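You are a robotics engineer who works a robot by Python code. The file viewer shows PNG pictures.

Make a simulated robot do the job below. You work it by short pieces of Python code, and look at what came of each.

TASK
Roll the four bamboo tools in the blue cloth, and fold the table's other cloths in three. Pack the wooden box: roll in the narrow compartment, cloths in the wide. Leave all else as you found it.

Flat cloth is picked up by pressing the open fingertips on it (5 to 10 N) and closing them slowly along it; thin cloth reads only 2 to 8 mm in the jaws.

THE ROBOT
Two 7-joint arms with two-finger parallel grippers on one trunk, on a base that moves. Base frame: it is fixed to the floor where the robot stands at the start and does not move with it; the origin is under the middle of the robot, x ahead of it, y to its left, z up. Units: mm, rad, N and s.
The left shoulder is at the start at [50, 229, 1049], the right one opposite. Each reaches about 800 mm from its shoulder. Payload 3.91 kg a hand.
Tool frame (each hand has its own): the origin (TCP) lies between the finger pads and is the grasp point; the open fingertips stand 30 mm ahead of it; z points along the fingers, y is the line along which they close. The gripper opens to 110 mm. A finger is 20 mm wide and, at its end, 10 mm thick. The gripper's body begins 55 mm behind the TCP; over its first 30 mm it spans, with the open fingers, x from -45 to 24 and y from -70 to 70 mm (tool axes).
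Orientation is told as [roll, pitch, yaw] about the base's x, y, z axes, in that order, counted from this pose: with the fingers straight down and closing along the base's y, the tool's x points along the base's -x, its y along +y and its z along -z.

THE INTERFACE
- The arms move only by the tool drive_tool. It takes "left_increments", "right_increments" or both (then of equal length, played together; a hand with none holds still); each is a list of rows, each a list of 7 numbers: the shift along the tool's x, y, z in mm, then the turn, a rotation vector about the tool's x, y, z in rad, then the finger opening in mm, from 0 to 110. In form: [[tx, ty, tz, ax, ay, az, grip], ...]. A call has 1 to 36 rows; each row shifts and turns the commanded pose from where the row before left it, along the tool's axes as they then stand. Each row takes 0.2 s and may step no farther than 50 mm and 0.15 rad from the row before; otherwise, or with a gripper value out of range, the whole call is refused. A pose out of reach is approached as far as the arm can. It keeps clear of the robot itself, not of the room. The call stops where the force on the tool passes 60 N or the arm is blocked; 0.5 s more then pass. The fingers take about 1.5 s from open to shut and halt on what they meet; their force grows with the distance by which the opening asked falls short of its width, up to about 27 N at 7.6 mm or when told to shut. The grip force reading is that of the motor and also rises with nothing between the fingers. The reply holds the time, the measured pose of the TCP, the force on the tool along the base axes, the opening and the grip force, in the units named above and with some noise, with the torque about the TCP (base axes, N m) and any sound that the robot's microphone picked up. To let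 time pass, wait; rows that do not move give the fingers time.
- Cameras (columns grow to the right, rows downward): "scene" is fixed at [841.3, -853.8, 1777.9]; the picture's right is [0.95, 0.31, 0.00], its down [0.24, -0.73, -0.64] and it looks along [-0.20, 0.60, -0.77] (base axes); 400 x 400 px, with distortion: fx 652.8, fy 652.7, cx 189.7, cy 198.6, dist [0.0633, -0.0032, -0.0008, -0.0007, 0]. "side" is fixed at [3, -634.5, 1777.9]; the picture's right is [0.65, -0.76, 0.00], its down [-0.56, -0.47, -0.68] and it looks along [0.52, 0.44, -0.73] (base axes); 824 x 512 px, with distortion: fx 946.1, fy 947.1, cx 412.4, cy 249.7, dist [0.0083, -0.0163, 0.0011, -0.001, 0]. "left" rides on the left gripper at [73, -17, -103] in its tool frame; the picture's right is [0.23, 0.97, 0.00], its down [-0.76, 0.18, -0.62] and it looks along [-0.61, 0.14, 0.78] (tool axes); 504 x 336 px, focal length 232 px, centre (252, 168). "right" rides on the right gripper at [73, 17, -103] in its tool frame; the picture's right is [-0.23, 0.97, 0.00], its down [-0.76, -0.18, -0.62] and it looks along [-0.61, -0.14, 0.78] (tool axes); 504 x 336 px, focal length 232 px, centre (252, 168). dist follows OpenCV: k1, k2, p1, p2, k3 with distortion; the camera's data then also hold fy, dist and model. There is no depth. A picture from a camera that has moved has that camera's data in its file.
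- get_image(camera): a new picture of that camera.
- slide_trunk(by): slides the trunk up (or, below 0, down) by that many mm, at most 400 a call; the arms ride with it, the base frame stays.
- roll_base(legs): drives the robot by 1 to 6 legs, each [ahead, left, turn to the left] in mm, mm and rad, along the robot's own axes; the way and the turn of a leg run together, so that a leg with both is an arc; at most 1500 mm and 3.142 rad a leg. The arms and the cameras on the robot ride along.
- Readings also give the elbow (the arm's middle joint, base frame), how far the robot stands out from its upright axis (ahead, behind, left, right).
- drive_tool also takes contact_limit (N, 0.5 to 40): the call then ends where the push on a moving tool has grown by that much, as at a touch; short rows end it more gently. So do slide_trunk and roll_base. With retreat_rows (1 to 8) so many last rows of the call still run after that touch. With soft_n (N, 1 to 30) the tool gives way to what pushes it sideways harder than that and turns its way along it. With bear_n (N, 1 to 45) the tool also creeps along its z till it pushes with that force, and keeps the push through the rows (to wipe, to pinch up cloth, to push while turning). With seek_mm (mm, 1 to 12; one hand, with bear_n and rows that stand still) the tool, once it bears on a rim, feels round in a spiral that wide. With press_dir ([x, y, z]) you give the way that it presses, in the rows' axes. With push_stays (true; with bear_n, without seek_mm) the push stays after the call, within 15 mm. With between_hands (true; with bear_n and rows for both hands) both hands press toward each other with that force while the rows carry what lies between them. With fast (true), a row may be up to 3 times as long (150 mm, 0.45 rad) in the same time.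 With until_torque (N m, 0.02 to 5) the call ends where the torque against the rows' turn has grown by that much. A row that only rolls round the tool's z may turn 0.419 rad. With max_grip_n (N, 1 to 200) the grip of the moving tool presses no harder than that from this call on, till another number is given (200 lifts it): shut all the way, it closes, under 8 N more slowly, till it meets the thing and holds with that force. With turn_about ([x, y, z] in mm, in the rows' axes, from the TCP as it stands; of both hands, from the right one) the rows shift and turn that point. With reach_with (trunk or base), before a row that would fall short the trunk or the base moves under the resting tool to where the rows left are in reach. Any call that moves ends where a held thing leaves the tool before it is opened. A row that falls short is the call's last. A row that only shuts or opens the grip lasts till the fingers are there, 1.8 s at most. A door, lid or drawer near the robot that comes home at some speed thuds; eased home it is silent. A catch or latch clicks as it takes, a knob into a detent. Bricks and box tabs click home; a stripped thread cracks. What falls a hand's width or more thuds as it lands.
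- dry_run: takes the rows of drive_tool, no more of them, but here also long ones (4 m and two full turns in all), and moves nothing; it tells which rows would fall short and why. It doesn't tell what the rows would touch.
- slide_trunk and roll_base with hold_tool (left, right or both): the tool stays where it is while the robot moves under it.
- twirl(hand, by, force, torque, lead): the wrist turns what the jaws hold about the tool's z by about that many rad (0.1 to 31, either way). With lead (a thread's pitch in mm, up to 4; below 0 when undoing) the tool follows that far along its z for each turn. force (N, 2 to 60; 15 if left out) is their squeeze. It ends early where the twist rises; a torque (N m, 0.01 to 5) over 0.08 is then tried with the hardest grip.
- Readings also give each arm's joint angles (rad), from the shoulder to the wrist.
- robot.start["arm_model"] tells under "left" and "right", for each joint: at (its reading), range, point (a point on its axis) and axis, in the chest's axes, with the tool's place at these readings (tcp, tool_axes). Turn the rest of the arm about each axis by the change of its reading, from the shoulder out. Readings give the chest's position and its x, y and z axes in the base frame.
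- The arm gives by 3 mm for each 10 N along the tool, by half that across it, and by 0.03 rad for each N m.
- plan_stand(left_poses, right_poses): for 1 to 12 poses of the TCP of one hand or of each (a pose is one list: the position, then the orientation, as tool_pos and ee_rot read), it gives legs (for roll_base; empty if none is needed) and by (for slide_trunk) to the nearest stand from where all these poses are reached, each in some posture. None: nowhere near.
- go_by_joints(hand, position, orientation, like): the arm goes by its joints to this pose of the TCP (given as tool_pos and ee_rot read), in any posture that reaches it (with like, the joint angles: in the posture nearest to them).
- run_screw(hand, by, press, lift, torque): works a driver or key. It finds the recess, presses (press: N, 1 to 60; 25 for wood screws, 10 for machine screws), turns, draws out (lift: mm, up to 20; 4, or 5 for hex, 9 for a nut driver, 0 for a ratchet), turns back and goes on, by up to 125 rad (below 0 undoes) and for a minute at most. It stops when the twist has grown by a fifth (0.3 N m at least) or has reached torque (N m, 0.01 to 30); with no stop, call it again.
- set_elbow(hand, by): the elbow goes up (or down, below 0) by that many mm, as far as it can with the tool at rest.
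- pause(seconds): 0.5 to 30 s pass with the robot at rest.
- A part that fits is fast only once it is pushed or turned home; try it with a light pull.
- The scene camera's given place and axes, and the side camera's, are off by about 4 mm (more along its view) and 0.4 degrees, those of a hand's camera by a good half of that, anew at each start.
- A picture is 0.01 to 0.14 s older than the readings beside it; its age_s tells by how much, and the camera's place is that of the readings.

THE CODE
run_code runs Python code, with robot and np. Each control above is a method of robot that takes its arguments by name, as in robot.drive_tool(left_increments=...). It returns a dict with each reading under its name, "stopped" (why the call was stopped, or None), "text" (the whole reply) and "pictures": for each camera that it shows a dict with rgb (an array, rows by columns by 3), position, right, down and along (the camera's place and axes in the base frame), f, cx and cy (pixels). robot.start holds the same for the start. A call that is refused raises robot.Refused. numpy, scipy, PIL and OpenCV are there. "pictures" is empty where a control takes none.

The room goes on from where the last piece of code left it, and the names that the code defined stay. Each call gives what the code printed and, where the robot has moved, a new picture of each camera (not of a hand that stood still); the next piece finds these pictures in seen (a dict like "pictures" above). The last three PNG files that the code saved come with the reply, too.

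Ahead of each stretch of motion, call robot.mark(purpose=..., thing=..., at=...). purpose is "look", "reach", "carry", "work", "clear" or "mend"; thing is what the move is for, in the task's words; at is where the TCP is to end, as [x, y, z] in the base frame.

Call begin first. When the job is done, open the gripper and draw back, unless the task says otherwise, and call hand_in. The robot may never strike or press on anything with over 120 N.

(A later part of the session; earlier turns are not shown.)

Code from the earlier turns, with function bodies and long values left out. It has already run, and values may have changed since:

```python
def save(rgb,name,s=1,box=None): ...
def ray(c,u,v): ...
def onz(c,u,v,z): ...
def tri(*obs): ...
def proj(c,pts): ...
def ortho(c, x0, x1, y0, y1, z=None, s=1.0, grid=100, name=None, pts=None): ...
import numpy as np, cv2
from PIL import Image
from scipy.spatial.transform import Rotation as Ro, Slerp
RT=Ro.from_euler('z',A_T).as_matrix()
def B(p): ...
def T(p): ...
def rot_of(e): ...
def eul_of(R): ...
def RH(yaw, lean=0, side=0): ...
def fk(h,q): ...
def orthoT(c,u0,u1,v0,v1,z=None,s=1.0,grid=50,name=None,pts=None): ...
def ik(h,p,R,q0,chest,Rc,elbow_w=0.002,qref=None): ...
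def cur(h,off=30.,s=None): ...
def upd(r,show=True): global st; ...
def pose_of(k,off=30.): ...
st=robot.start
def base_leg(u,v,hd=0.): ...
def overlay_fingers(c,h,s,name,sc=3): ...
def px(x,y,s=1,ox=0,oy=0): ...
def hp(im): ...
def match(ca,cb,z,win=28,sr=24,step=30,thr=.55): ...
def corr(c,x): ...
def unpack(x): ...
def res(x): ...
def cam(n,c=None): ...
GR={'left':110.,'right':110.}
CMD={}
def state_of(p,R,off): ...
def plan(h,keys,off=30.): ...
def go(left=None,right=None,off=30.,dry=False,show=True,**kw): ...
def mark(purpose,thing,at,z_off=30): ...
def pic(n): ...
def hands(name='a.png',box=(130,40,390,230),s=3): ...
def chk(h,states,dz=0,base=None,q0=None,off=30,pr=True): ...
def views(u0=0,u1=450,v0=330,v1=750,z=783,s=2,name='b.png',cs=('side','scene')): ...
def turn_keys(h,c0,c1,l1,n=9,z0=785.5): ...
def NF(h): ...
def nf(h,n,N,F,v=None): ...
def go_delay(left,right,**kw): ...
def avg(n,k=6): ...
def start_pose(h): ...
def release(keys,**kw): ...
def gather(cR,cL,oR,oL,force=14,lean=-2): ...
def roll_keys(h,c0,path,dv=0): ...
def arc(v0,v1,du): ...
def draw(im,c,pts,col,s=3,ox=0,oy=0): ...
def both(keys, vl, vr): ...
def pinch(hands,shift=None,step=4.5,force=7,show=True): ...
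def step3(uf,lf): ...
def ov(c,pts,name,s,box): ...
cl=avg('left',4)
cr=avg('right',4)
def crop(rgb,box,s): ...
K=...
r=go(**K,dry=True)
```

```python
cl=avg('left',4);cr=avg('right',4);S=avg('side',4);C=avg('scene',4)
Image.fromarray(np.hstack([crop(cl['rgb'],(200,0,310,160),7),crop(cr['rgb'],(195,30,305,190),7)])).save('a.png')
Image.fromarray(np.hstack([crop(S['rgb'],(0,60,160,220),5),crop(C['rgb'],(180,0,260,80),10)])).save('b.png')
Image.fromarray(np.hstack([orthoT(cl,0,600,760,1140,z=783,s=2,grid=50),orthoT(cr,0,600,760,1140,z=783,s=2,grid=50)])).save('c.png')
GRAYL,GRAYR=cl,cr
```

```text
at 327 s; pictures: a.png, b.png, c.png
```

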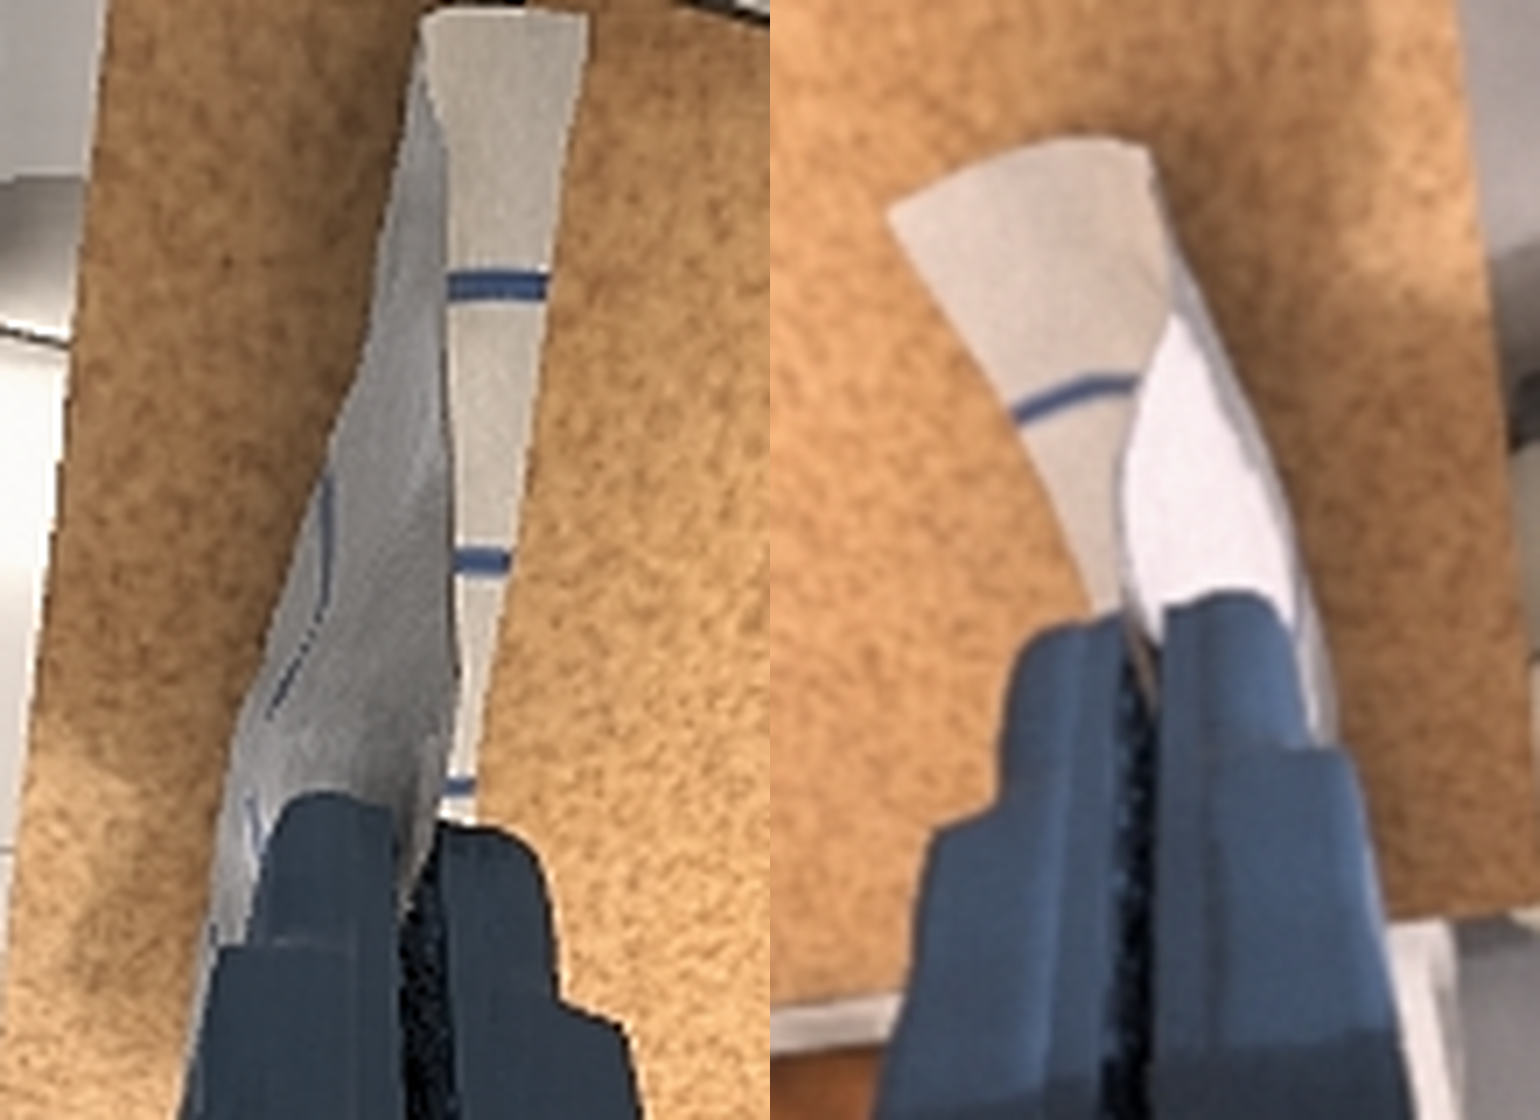

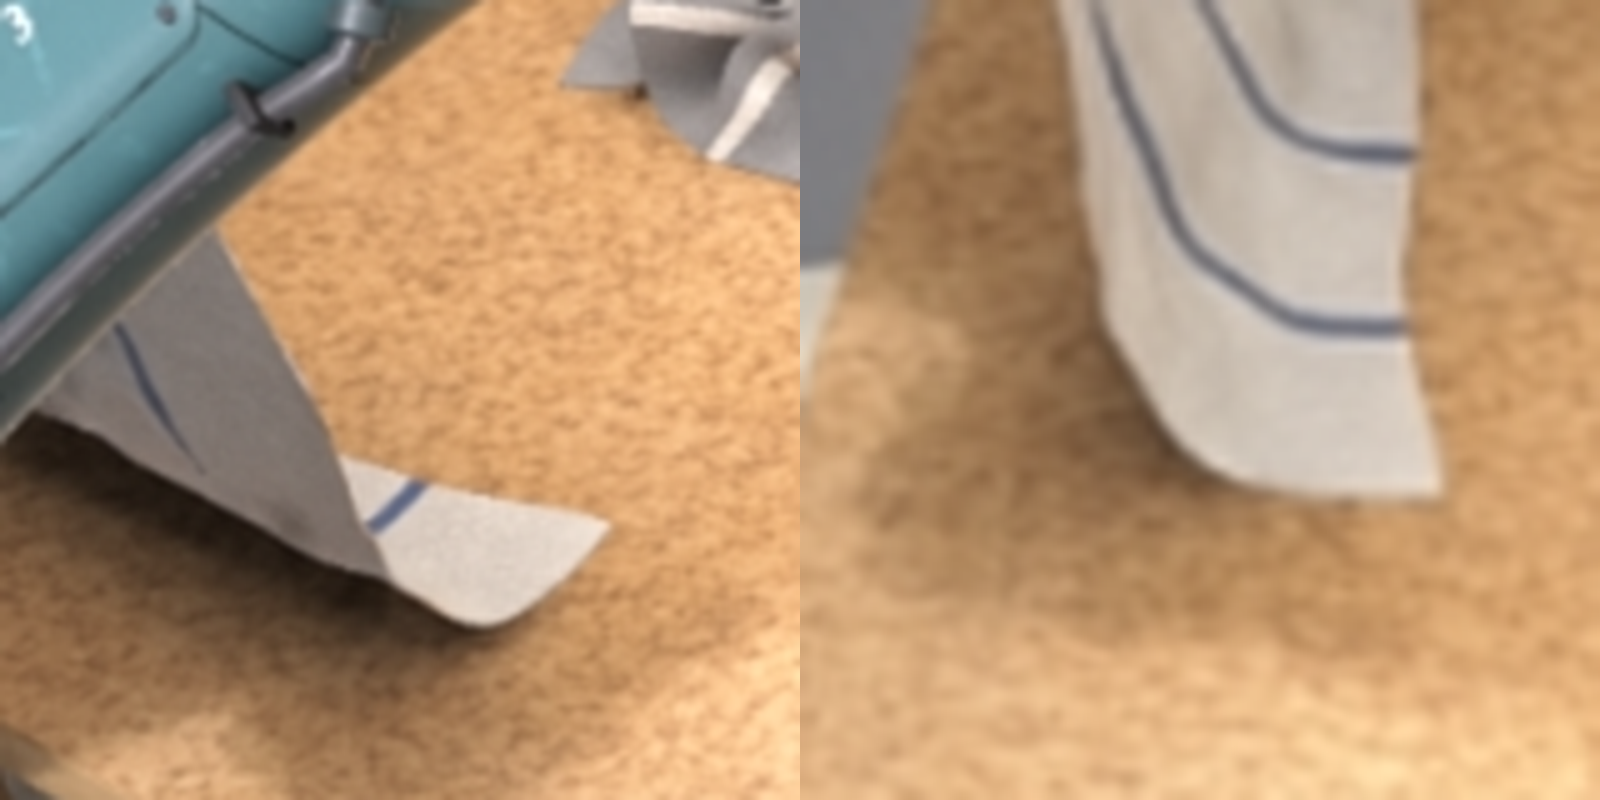

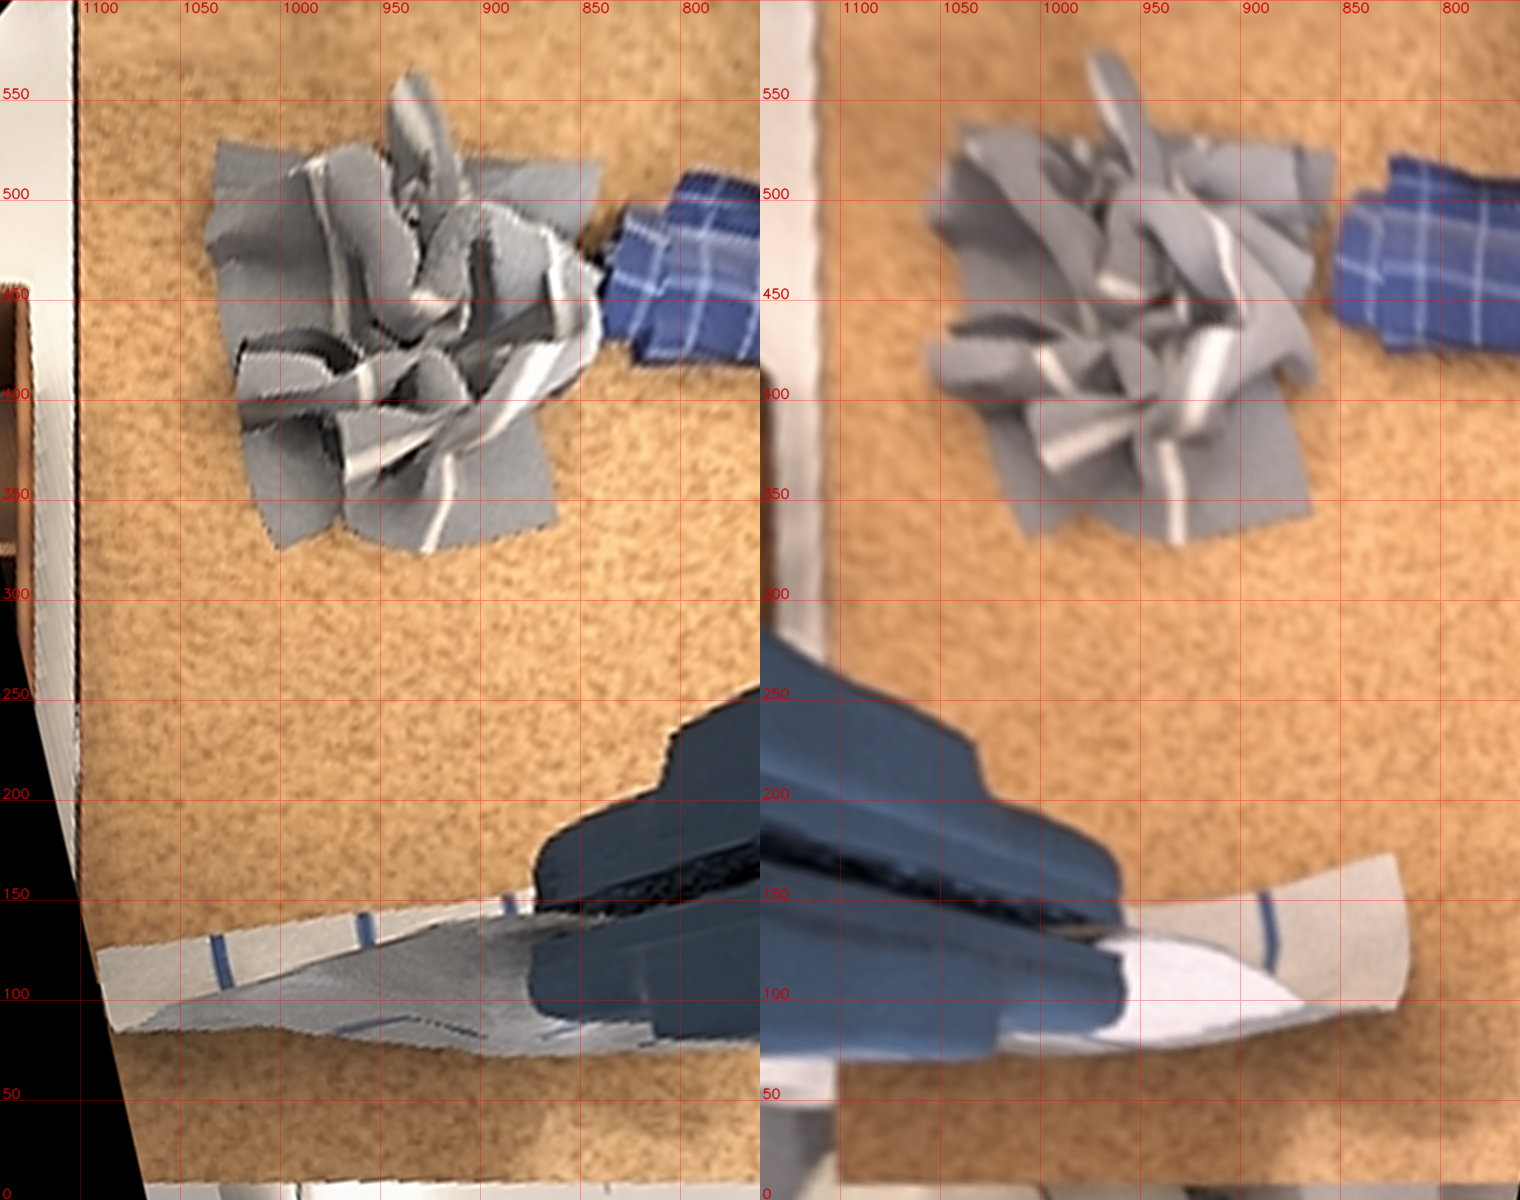

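```python
print(st['right_gripper_force'],st['right_opening'])
for uu,zz,l in ((-20,1200,-6),(-20,1200,4),(-10,1205,0),(0,1210,0)):
    print(uu,zz,l)
    K=both([(5,uu,0,zz,l,0),(3,uu+5,0,1130,l,0),(4,90,0,1010,0,0)],1070,839)
    go(**K,dry=True)
```

```text
3.8 1.9
-20 1200 -6
14 rows, max step 47.2 0.033
every row is in reach
-20 1200 4
14 rows, max step 46.1 0.043
every row is in reach
-10 1205 0
13 rows, max step 47.8 0.028
every row is in reach
0 1210 0
13 rows, max step 45.6 0.028
every row is in reach
at 327 s; pictures: scene, side
```

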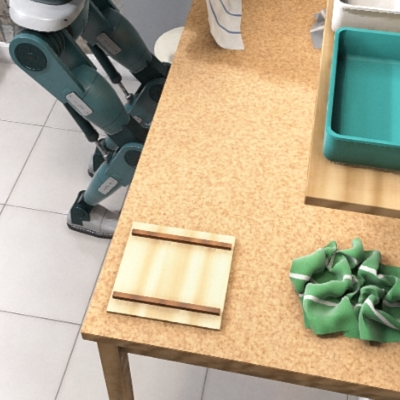

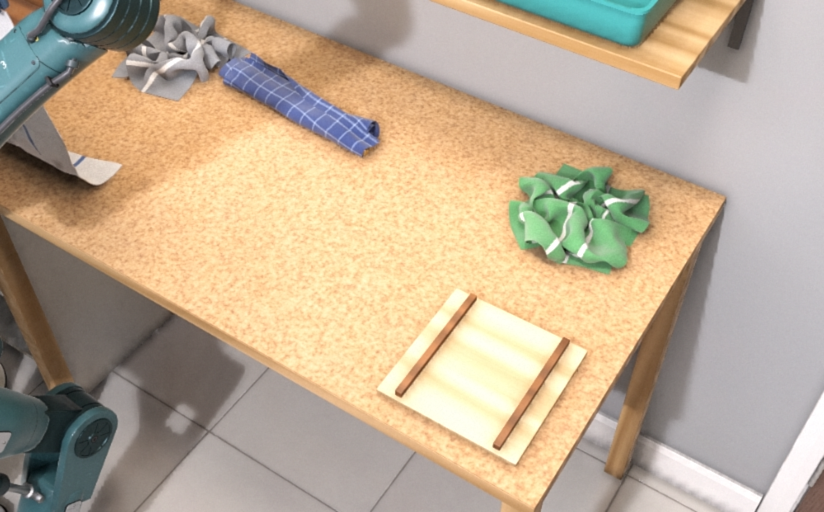

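```python
mark('work','white cloth',[-22,839,1200])
go(**both([(5,-22,0,1202,0,0)],1071,838))
hands('a.png',box=(60,0,444,240),s=2)
save(pic('scene')['rgb'],'b.png',6,box=(120,0,280,110))
```

```text
STOPPED: stopped in row 5 (right hand): the held thing left the tool; the commanded pose is now the measured one
l tip [ -21.8 1072.1 1202.7  -90.2   -0.    -0.1    2.3] F [-0.6  0.3 -0.1] g 27.2 q [ 2.38  0.75 -1.28  1.95  2.53 -2.01 -0.05] el [ -45. 1336. 1281.]
r tip [ -21.9  838.1 1201.7   90.    -0.1   -0.2    0.6] F [-0.6 -0.  -0.8] g 0.0 q [ 2.46  0.49 -1.39  1.85  2.53 -1.84  0.01] el [ -30.  552. 1326.]
t 328.6 base [-259.  911.] 0.4 chest z 1103.6
  >> stops so far: 1
at 330 s; pictures: scene, right, left, side, a.png, b.png
```

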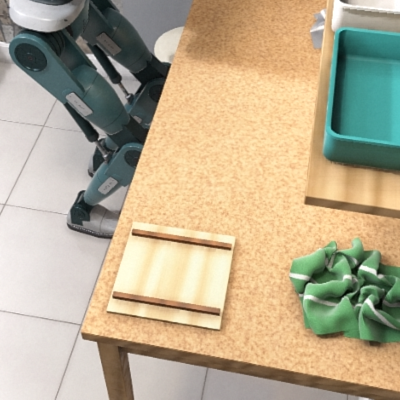

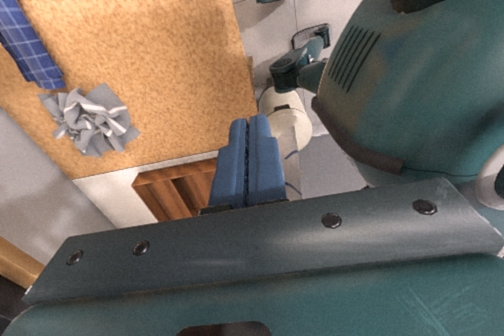

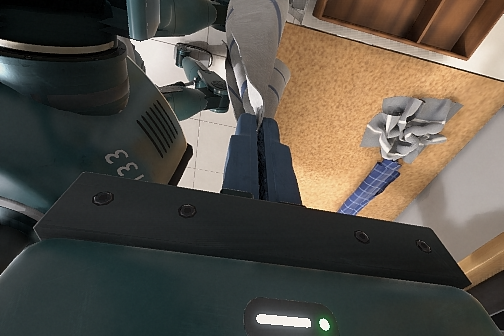

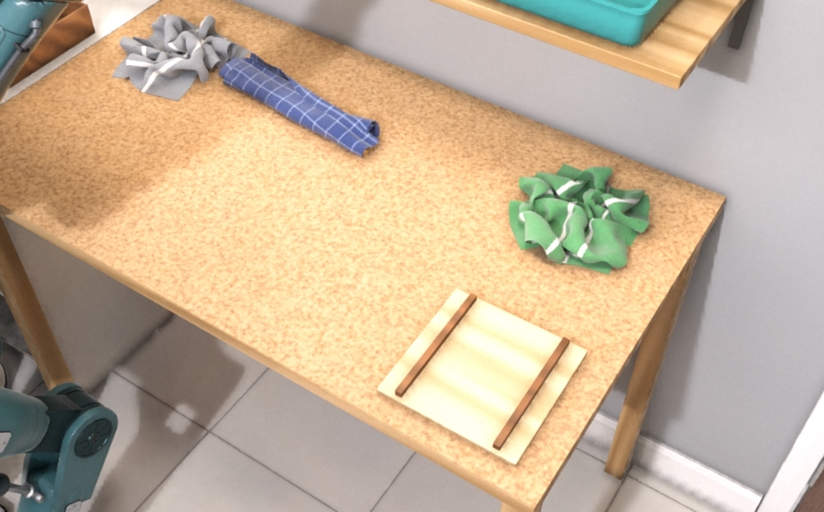

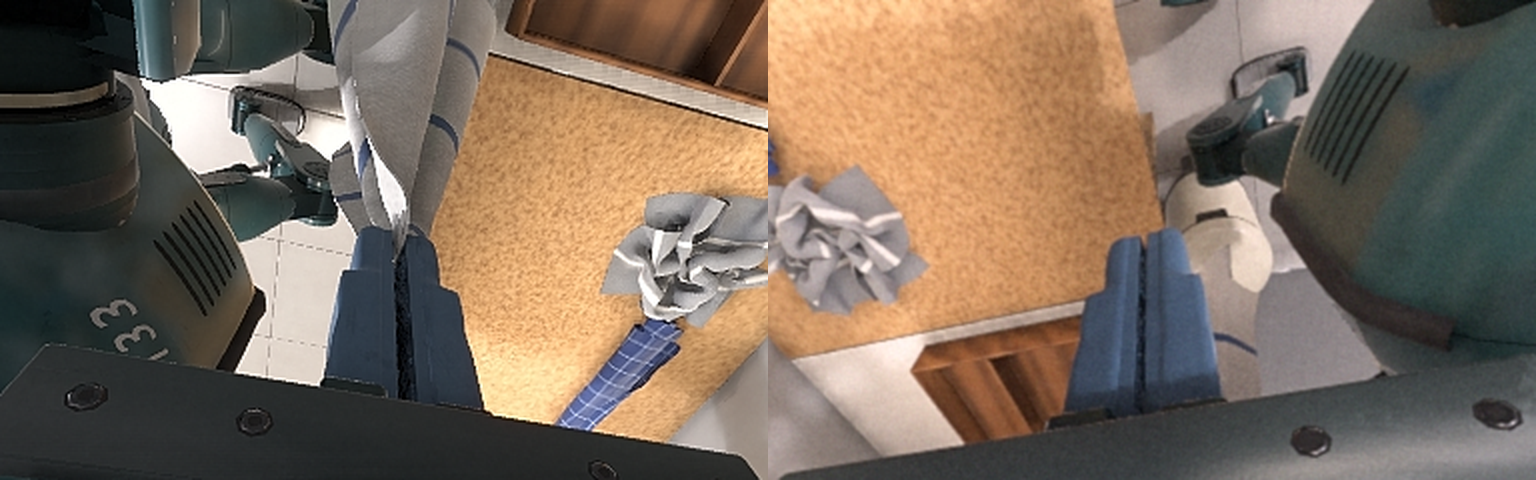

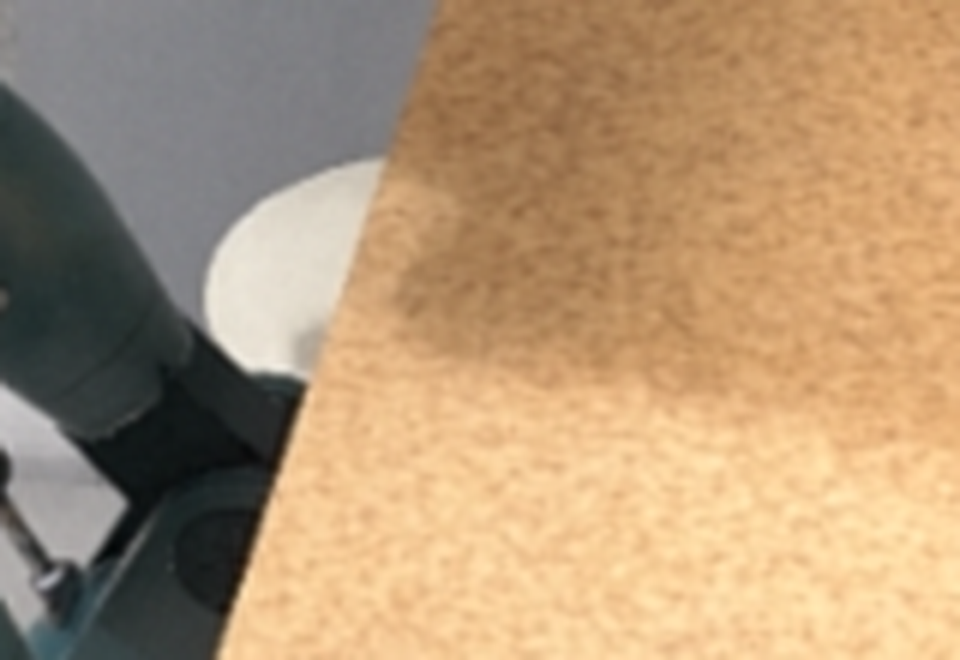

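```python
CMD.clear();GR['right']=0.
K=dict(left=[(10,[115,1062,1195,-90,0,0],0)],right=[(4,[60,830,1110,90,0,-22],30),(6,[110,880,985,90,0,-62],50)])
r=go(**K,dry=True)
if 'every row' in r['text']:
    mark('mend','white cloth',[110,880,985])
    go(**K)
    cl=avg('left',3);cr=avg('right',3)
    save(cr['rgb'],'a.png',3,box=(0,0,504,260));save(cl['rgb'],'b.png',5,box=(140,0,380,200))
```

```text
11 rows, max step 37.9 0.14
every row is in reach
l tip [ 115.1 1062.1 1195.   -90.2    0.2   -0.     2.3] F [-0.3  0.2 -0.3] g 27.0 q [ 2.42  0.61 -1.68  1.6   2.3  -1.92 -0.5 ] el [ -29. 1300. 1302.]
r tip [110.5 880.1 985.2  89.5  -0.5 -61.8  49.8] F [-0.2 -0.5 -0.8] g 0.2 q [ 1.46  1.05 -1.5   2.19  2.16 -0.65 -0.76] el [ -34.  422. 1087.]
t 336.4 base [-259.  911.] 0.4 chest z 1103.8
  >> stops so far: 1
at 337 s; pictures: scene, right, left, side, a.png, b.png
```

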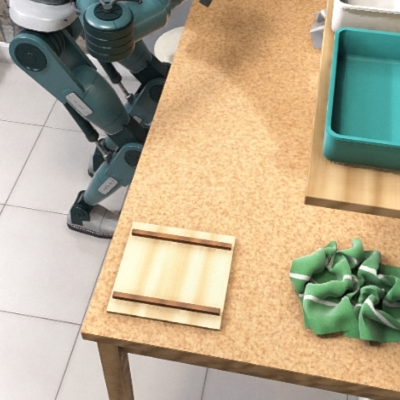

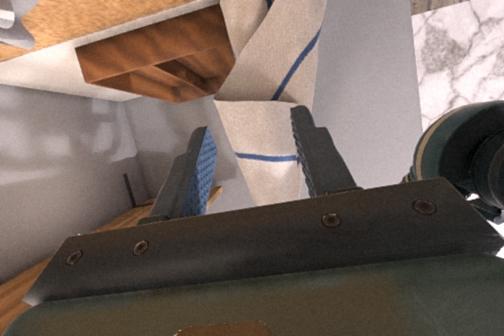

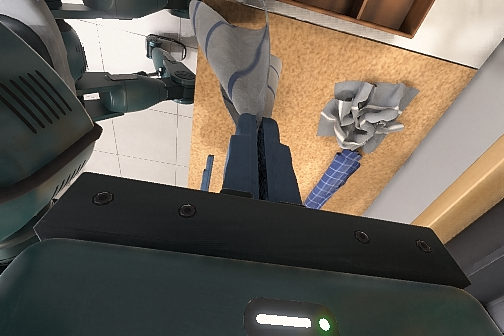

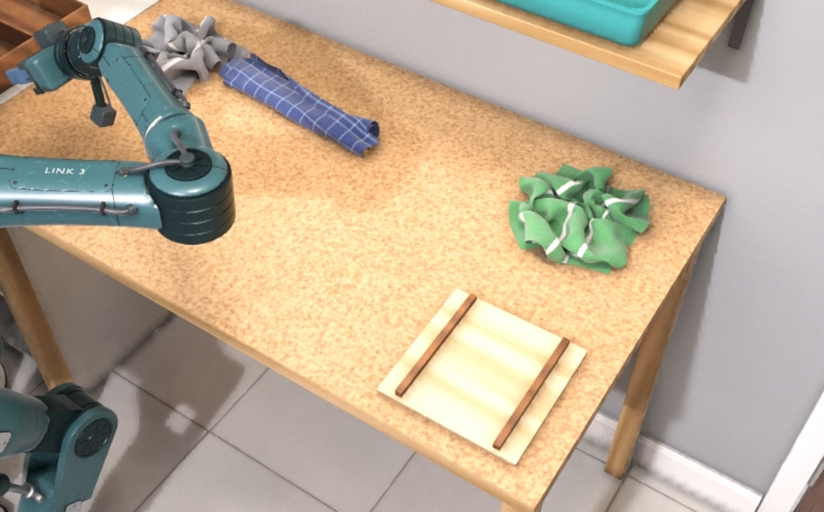

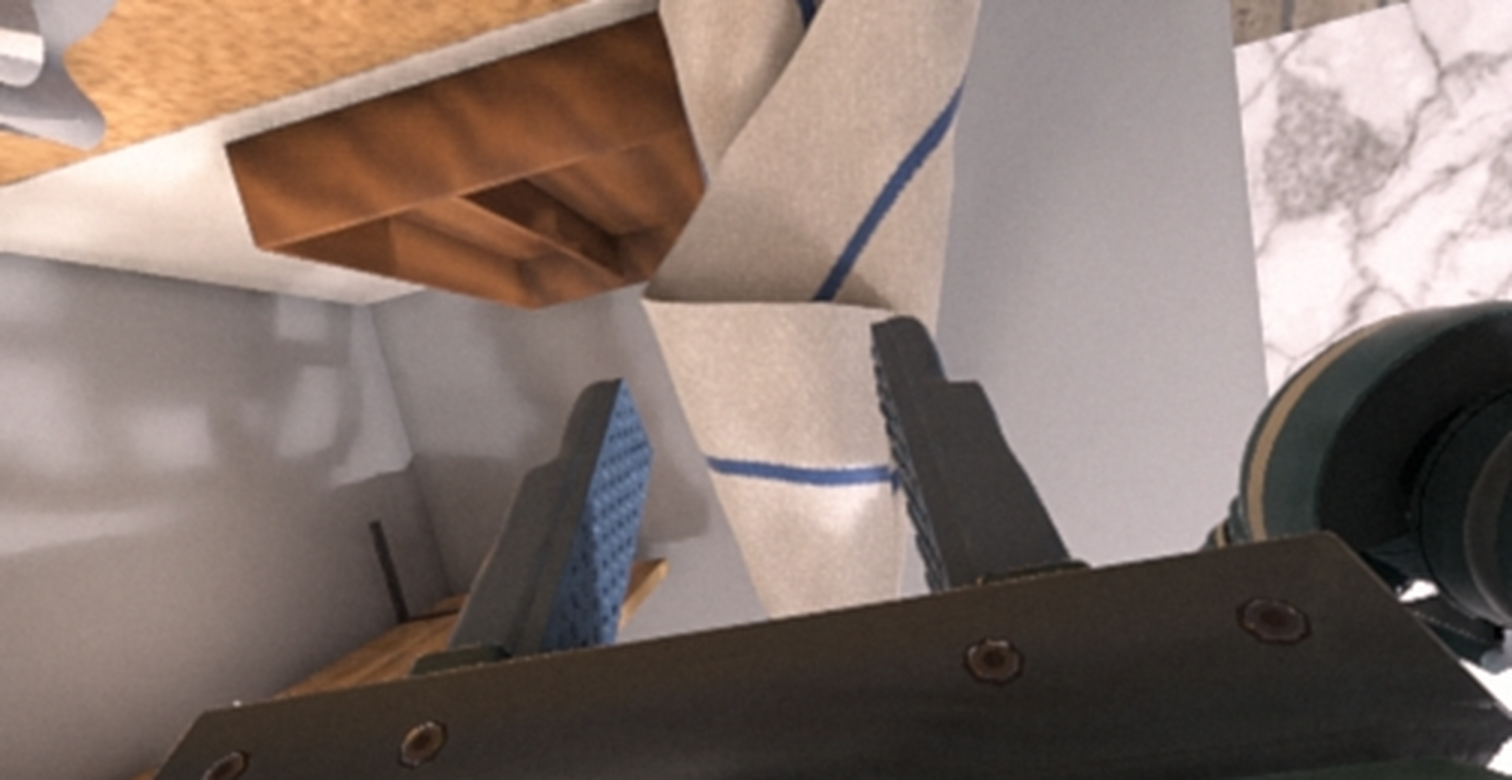

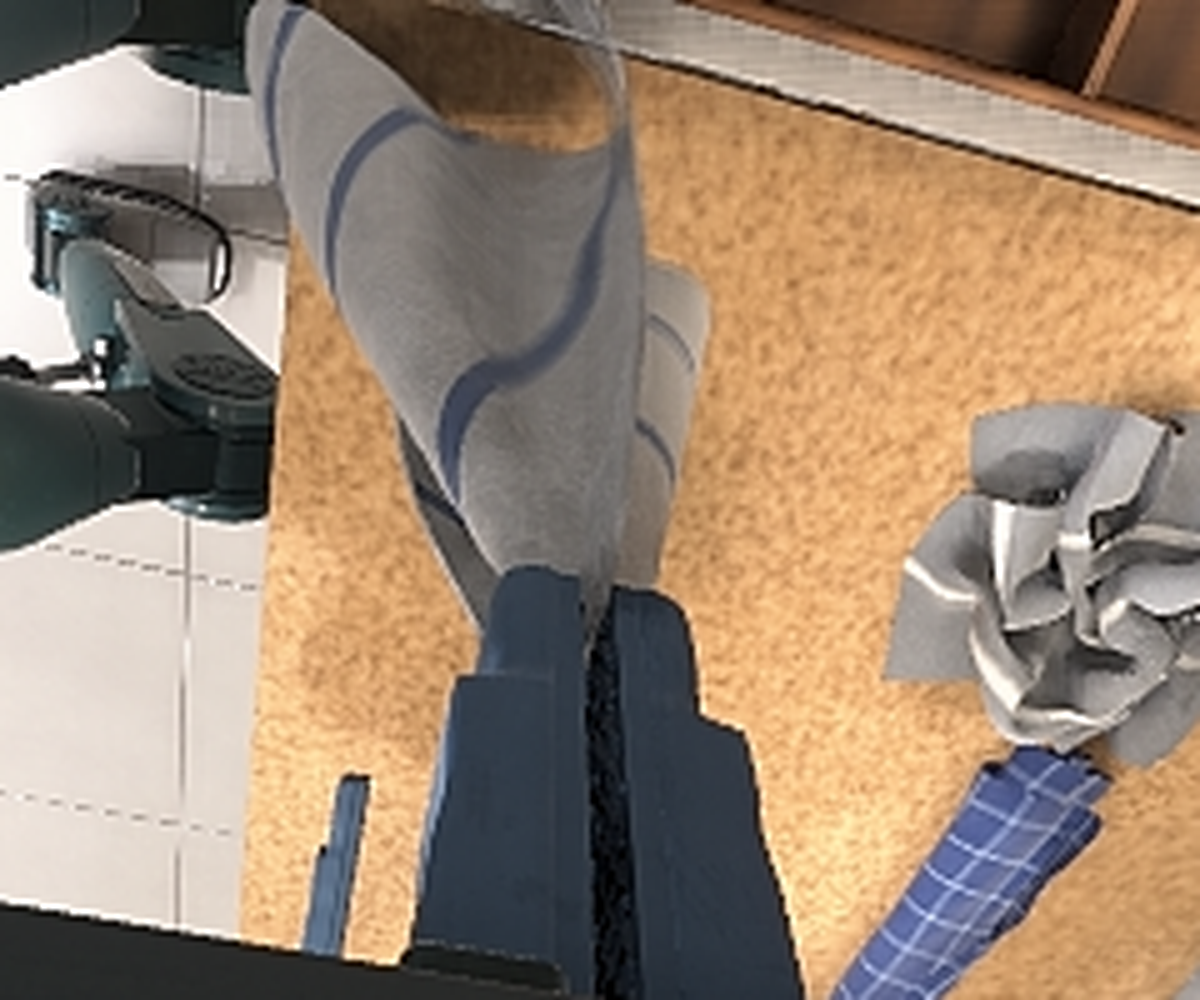

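```python
K=dict(left=[(14,[115,1050,1262,-5,0,0],0)],right=[(14,[135,905,1045,90,0,-62],50)])
r=go(**K,dry=True)
if 'every row' in r['text']:
    mark('mend','white cloth',[135,905,1045])
    go(**K)
```

```text
16 rows, max step 6.5 0.138
every row is in reach
l tip [ 114.7 1049.9 1262.1   -5.     0.1    0.     2.3] F [-0.5 -0.  -0.2] g 27.0 q [ 2.68  0.43 -1.97  1.33  2.5  -1.94  0.78] el [ -70. 1252. 1359.]
r tip [ 135.4  905.  1045.2   89.5   -0.5  -61.8   49.8] F [-0.4 -0.7 -0.9] g 0.1 q [ 1.61  0.92 -1.46  2.08  2.22 -0.72 -0.64] el [  -2.  446. 1114.]
t 341.1 base [-259.  911.] 0.4 chest z 1103.3
  >> stops so far: 1
at 341 s; pictures: scene, right, left, side
```

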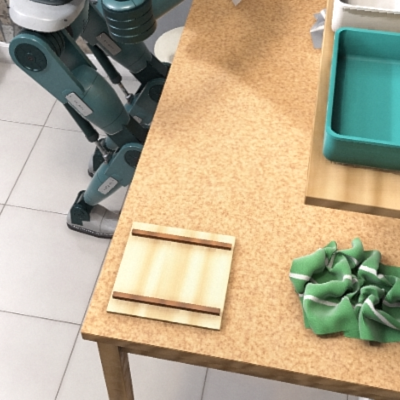

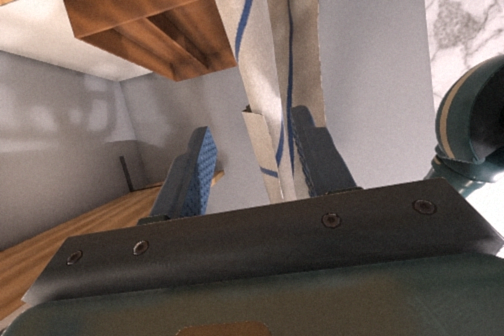

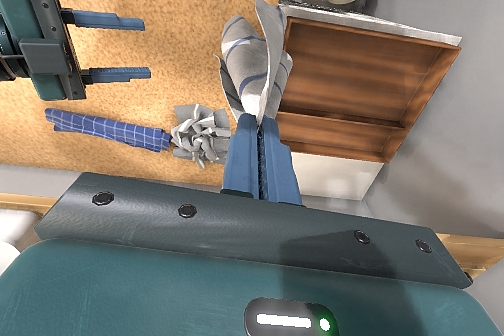

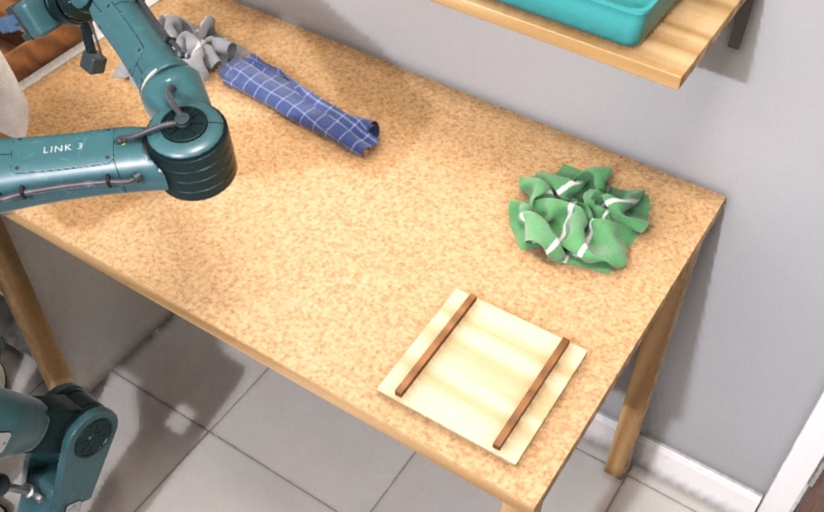

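```python
cl=pic('left');cr=pic('right')
save(cr['rgb'],'a.png',3,box=(0,0,504,260));save(cl['rgb'],'b.png',5,box=(140,0,380,200))
```

```text
at 343 s; pictures: a.png, b.png
```

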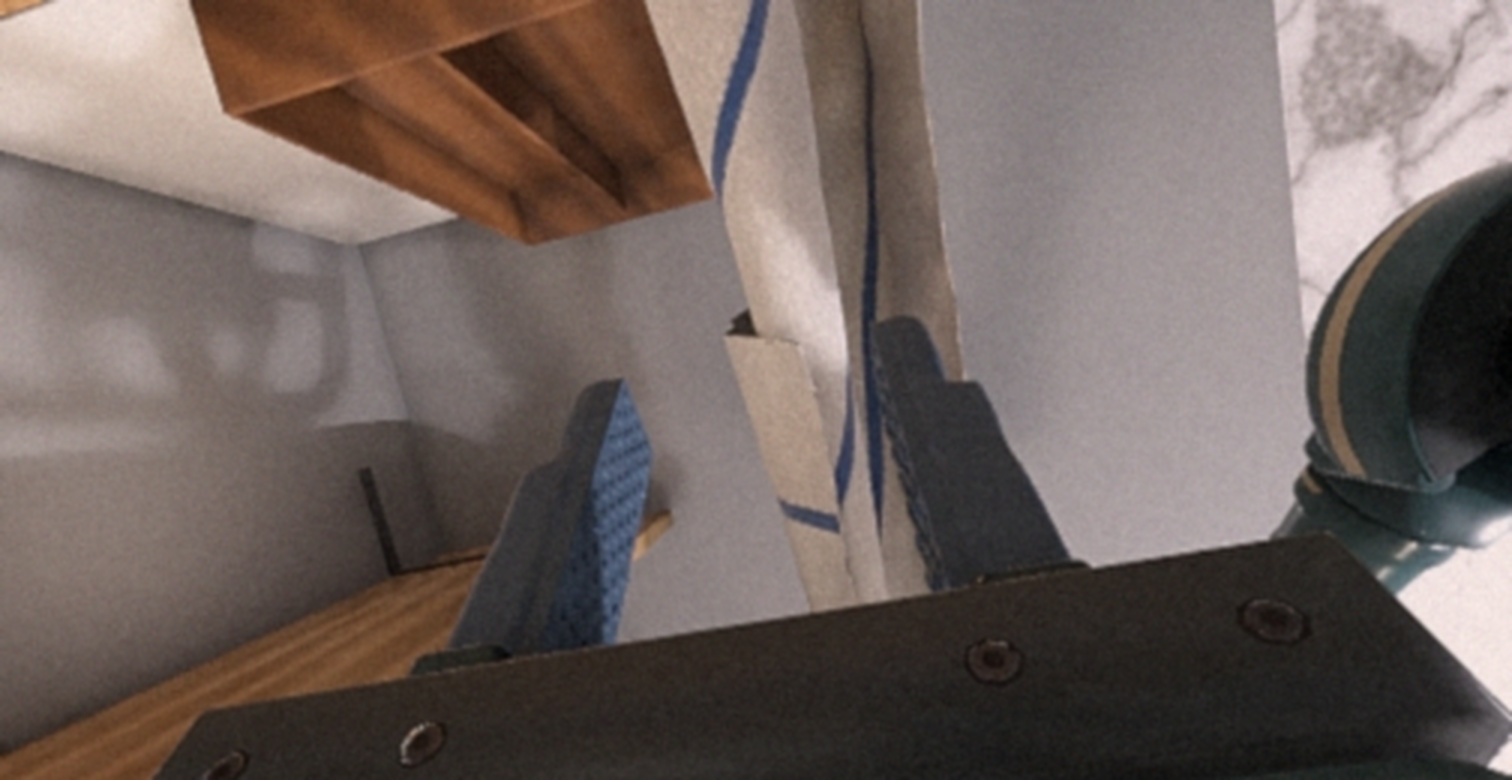

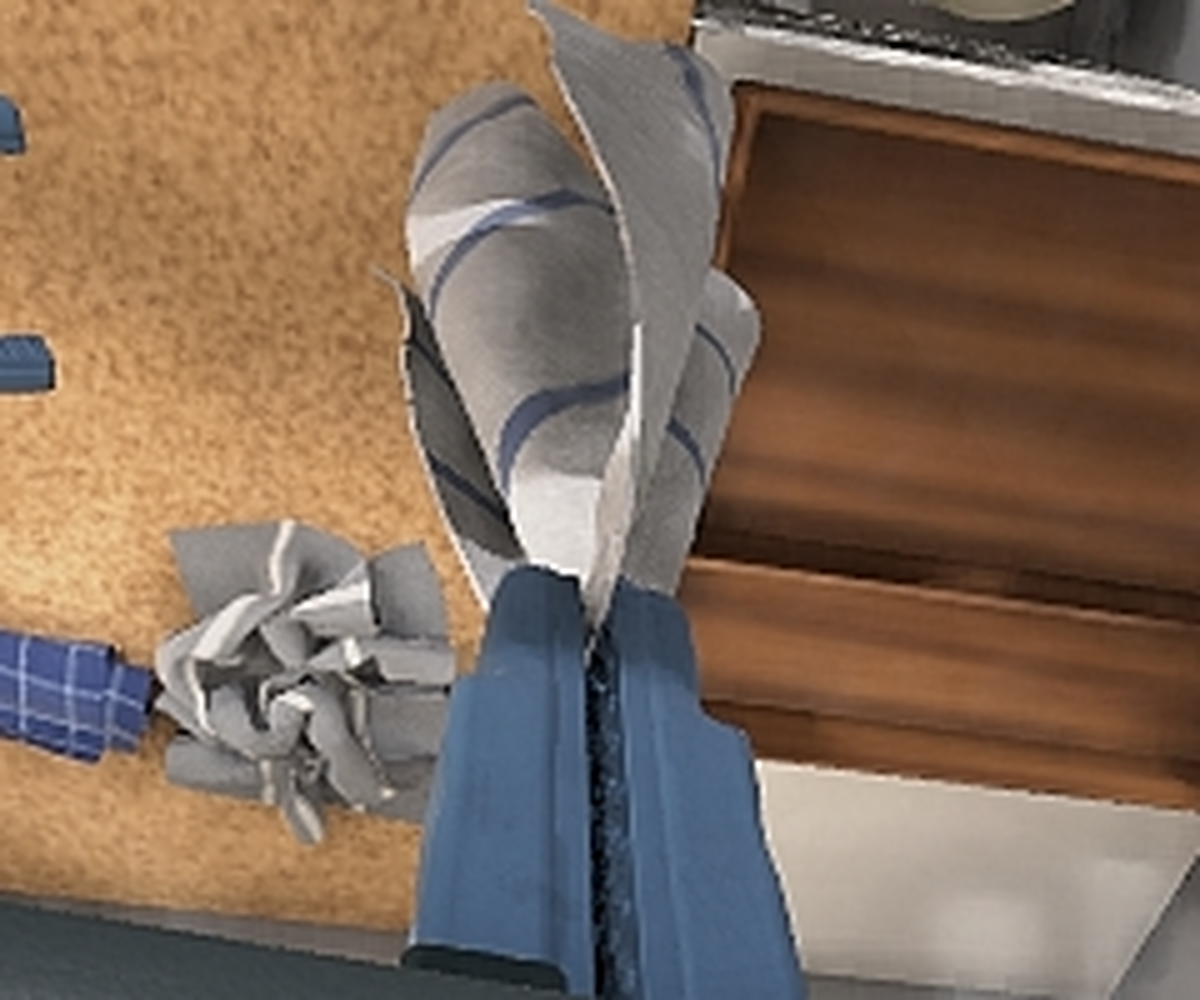

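```python
cl=avg('left',3);cr=avg('right',3);BOX2=cl;BOX3=cr
Image.fromarray(np.hstack([crop(cl['rgb'],(200,40,260,130),10),crop(cr['rgb'],(230,95,300,185),10)])).save('a.png')
print(tri((cl,214.4-.5,53.6-.5),(cr,267.3-.5,115-.5)))
print(T(cl['position']),T(cr['position']))
orthoT(cl,0,700,1050,1700,z=785,s=1.5,grid=50,name='b.png')
```

```text
(array([ 493.9,  602.6, 1032.4]), [0.9, 0.9])
[  40.2  1039.38 1394.9 ] [ 117.54  752.83 1043.4 ]
at 345 s; pictures: a.png, b.png
```

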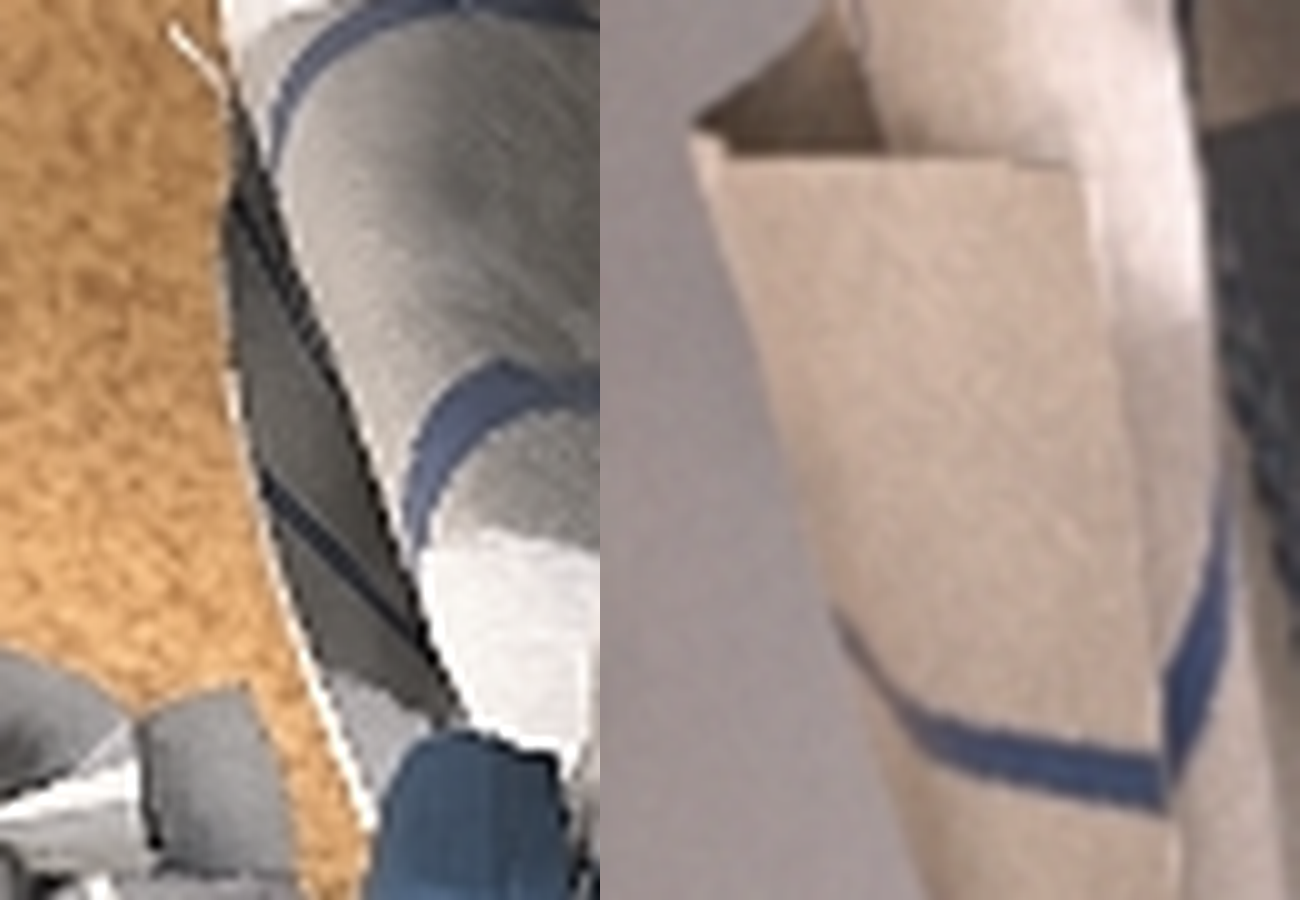

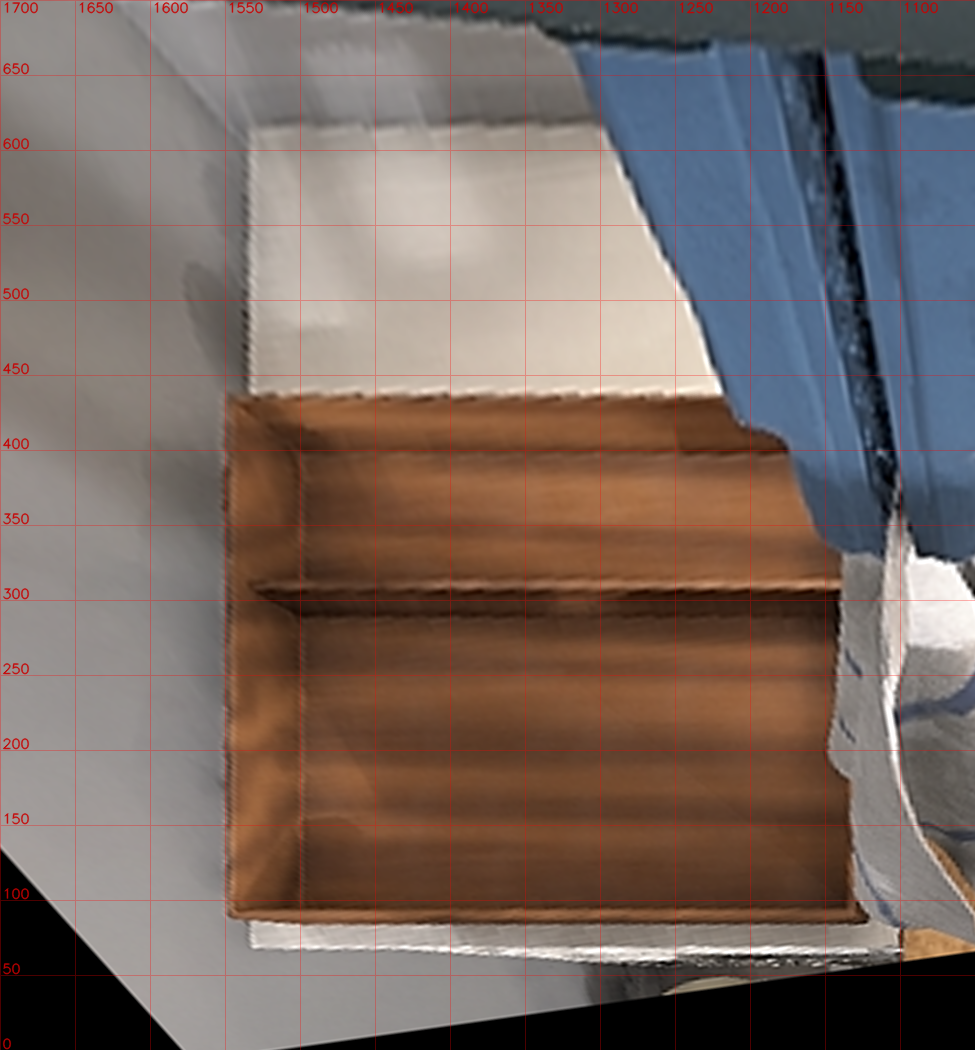

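```python
print(T(tri((cl,216.7,42.3),(cr,277.5,110.9))[0]),tri((cl,216.7,42.3),(cr,277.5,110.9))[1])
cl2=pic('left');cr2=pic('right')
Image.fromarray(np.hstack([crop(cl2['rgb'],(200,30,260,120),10),crop(cr2['rgb'],(230,95,300,185),10)])).save('a.png')
```

```text
[ 113.49  998.8  1030.8 ] [2.3, 2.3]
at 345 s; pictures: a.png
```

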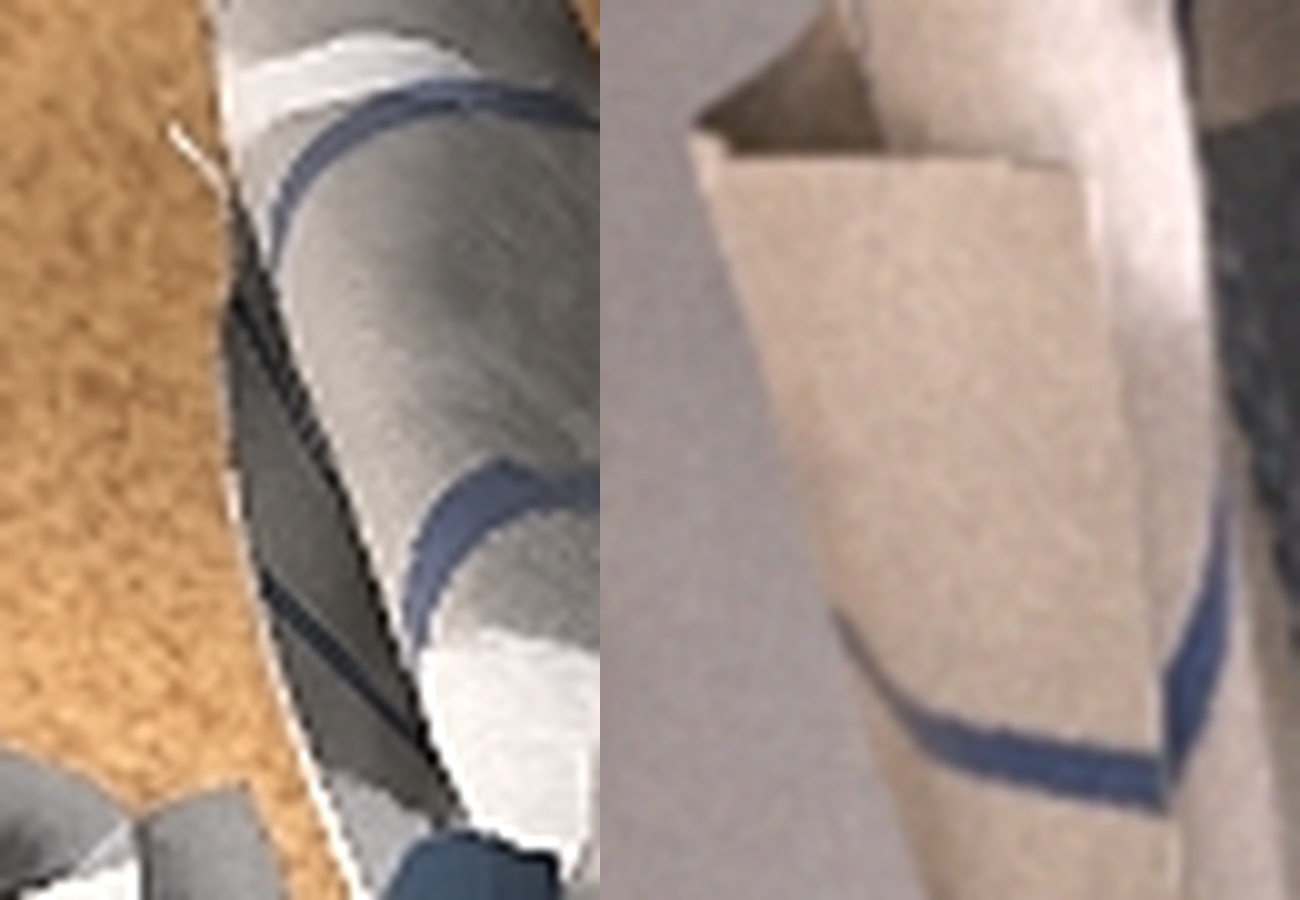

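```python
def eul3(R): return list(state_of(np.zeros(3),R,0)[3:])
Rg=Ro.from_euler('z',-27,degrees=True).as_matrix()@RH(90,0,-64);e=eul3(Rg);d=Rg[:,2]@RT;print(e,d)
tg=np.array([130,1021,1047.])
K=dict(right=[(5,[*(tg-55*d),*e],40),(4,[*tg,*e],36)])
r=go(**K,dry=True)
if 'every row' in r['text']:
    mark('mend','white cloth',tg,0)
    go(**K)
    Image.fromarray(np.hstack([crop(pic('left')['rgb'],(160,0,300,130),6),crop(pic('right')['rgb'],(180,70,320,200),6)])).save('a.png')
```

```text
[np.float64(40.70711656538522), np.float64(-42.94796089476431), np.float64(-53.20956480093415)] [ 0.41  0.8  -0.44]
9 rows, max step 23.6 0.143
every row is in reach
l tip [ 114.8 1050.  1261.9   -5.1    0.1    0.1    2.3] F [-0.1 -0.1 -0.4] g 27.3 q [ 2.68  0.43 -1.97  1.33  2.5  -1.94  0.78] el [ -70. 1252. 1359.]
r tip [ 128.8 1021.1 1046.3   41.   -42.9  -53.3   37.4] F [ 0.1 -0.8 -0.4] g 0.1 q [ 1.78  0.51 -1.62  2.26  0.8  -0.72  1.12] el [  69.  546. 1161.]
t 346.9 base [-259.  911.] 0.4 chest z 1103.3
  >> stops so far: 1
at 347 s; pictures: scene, right, side, a.png
```

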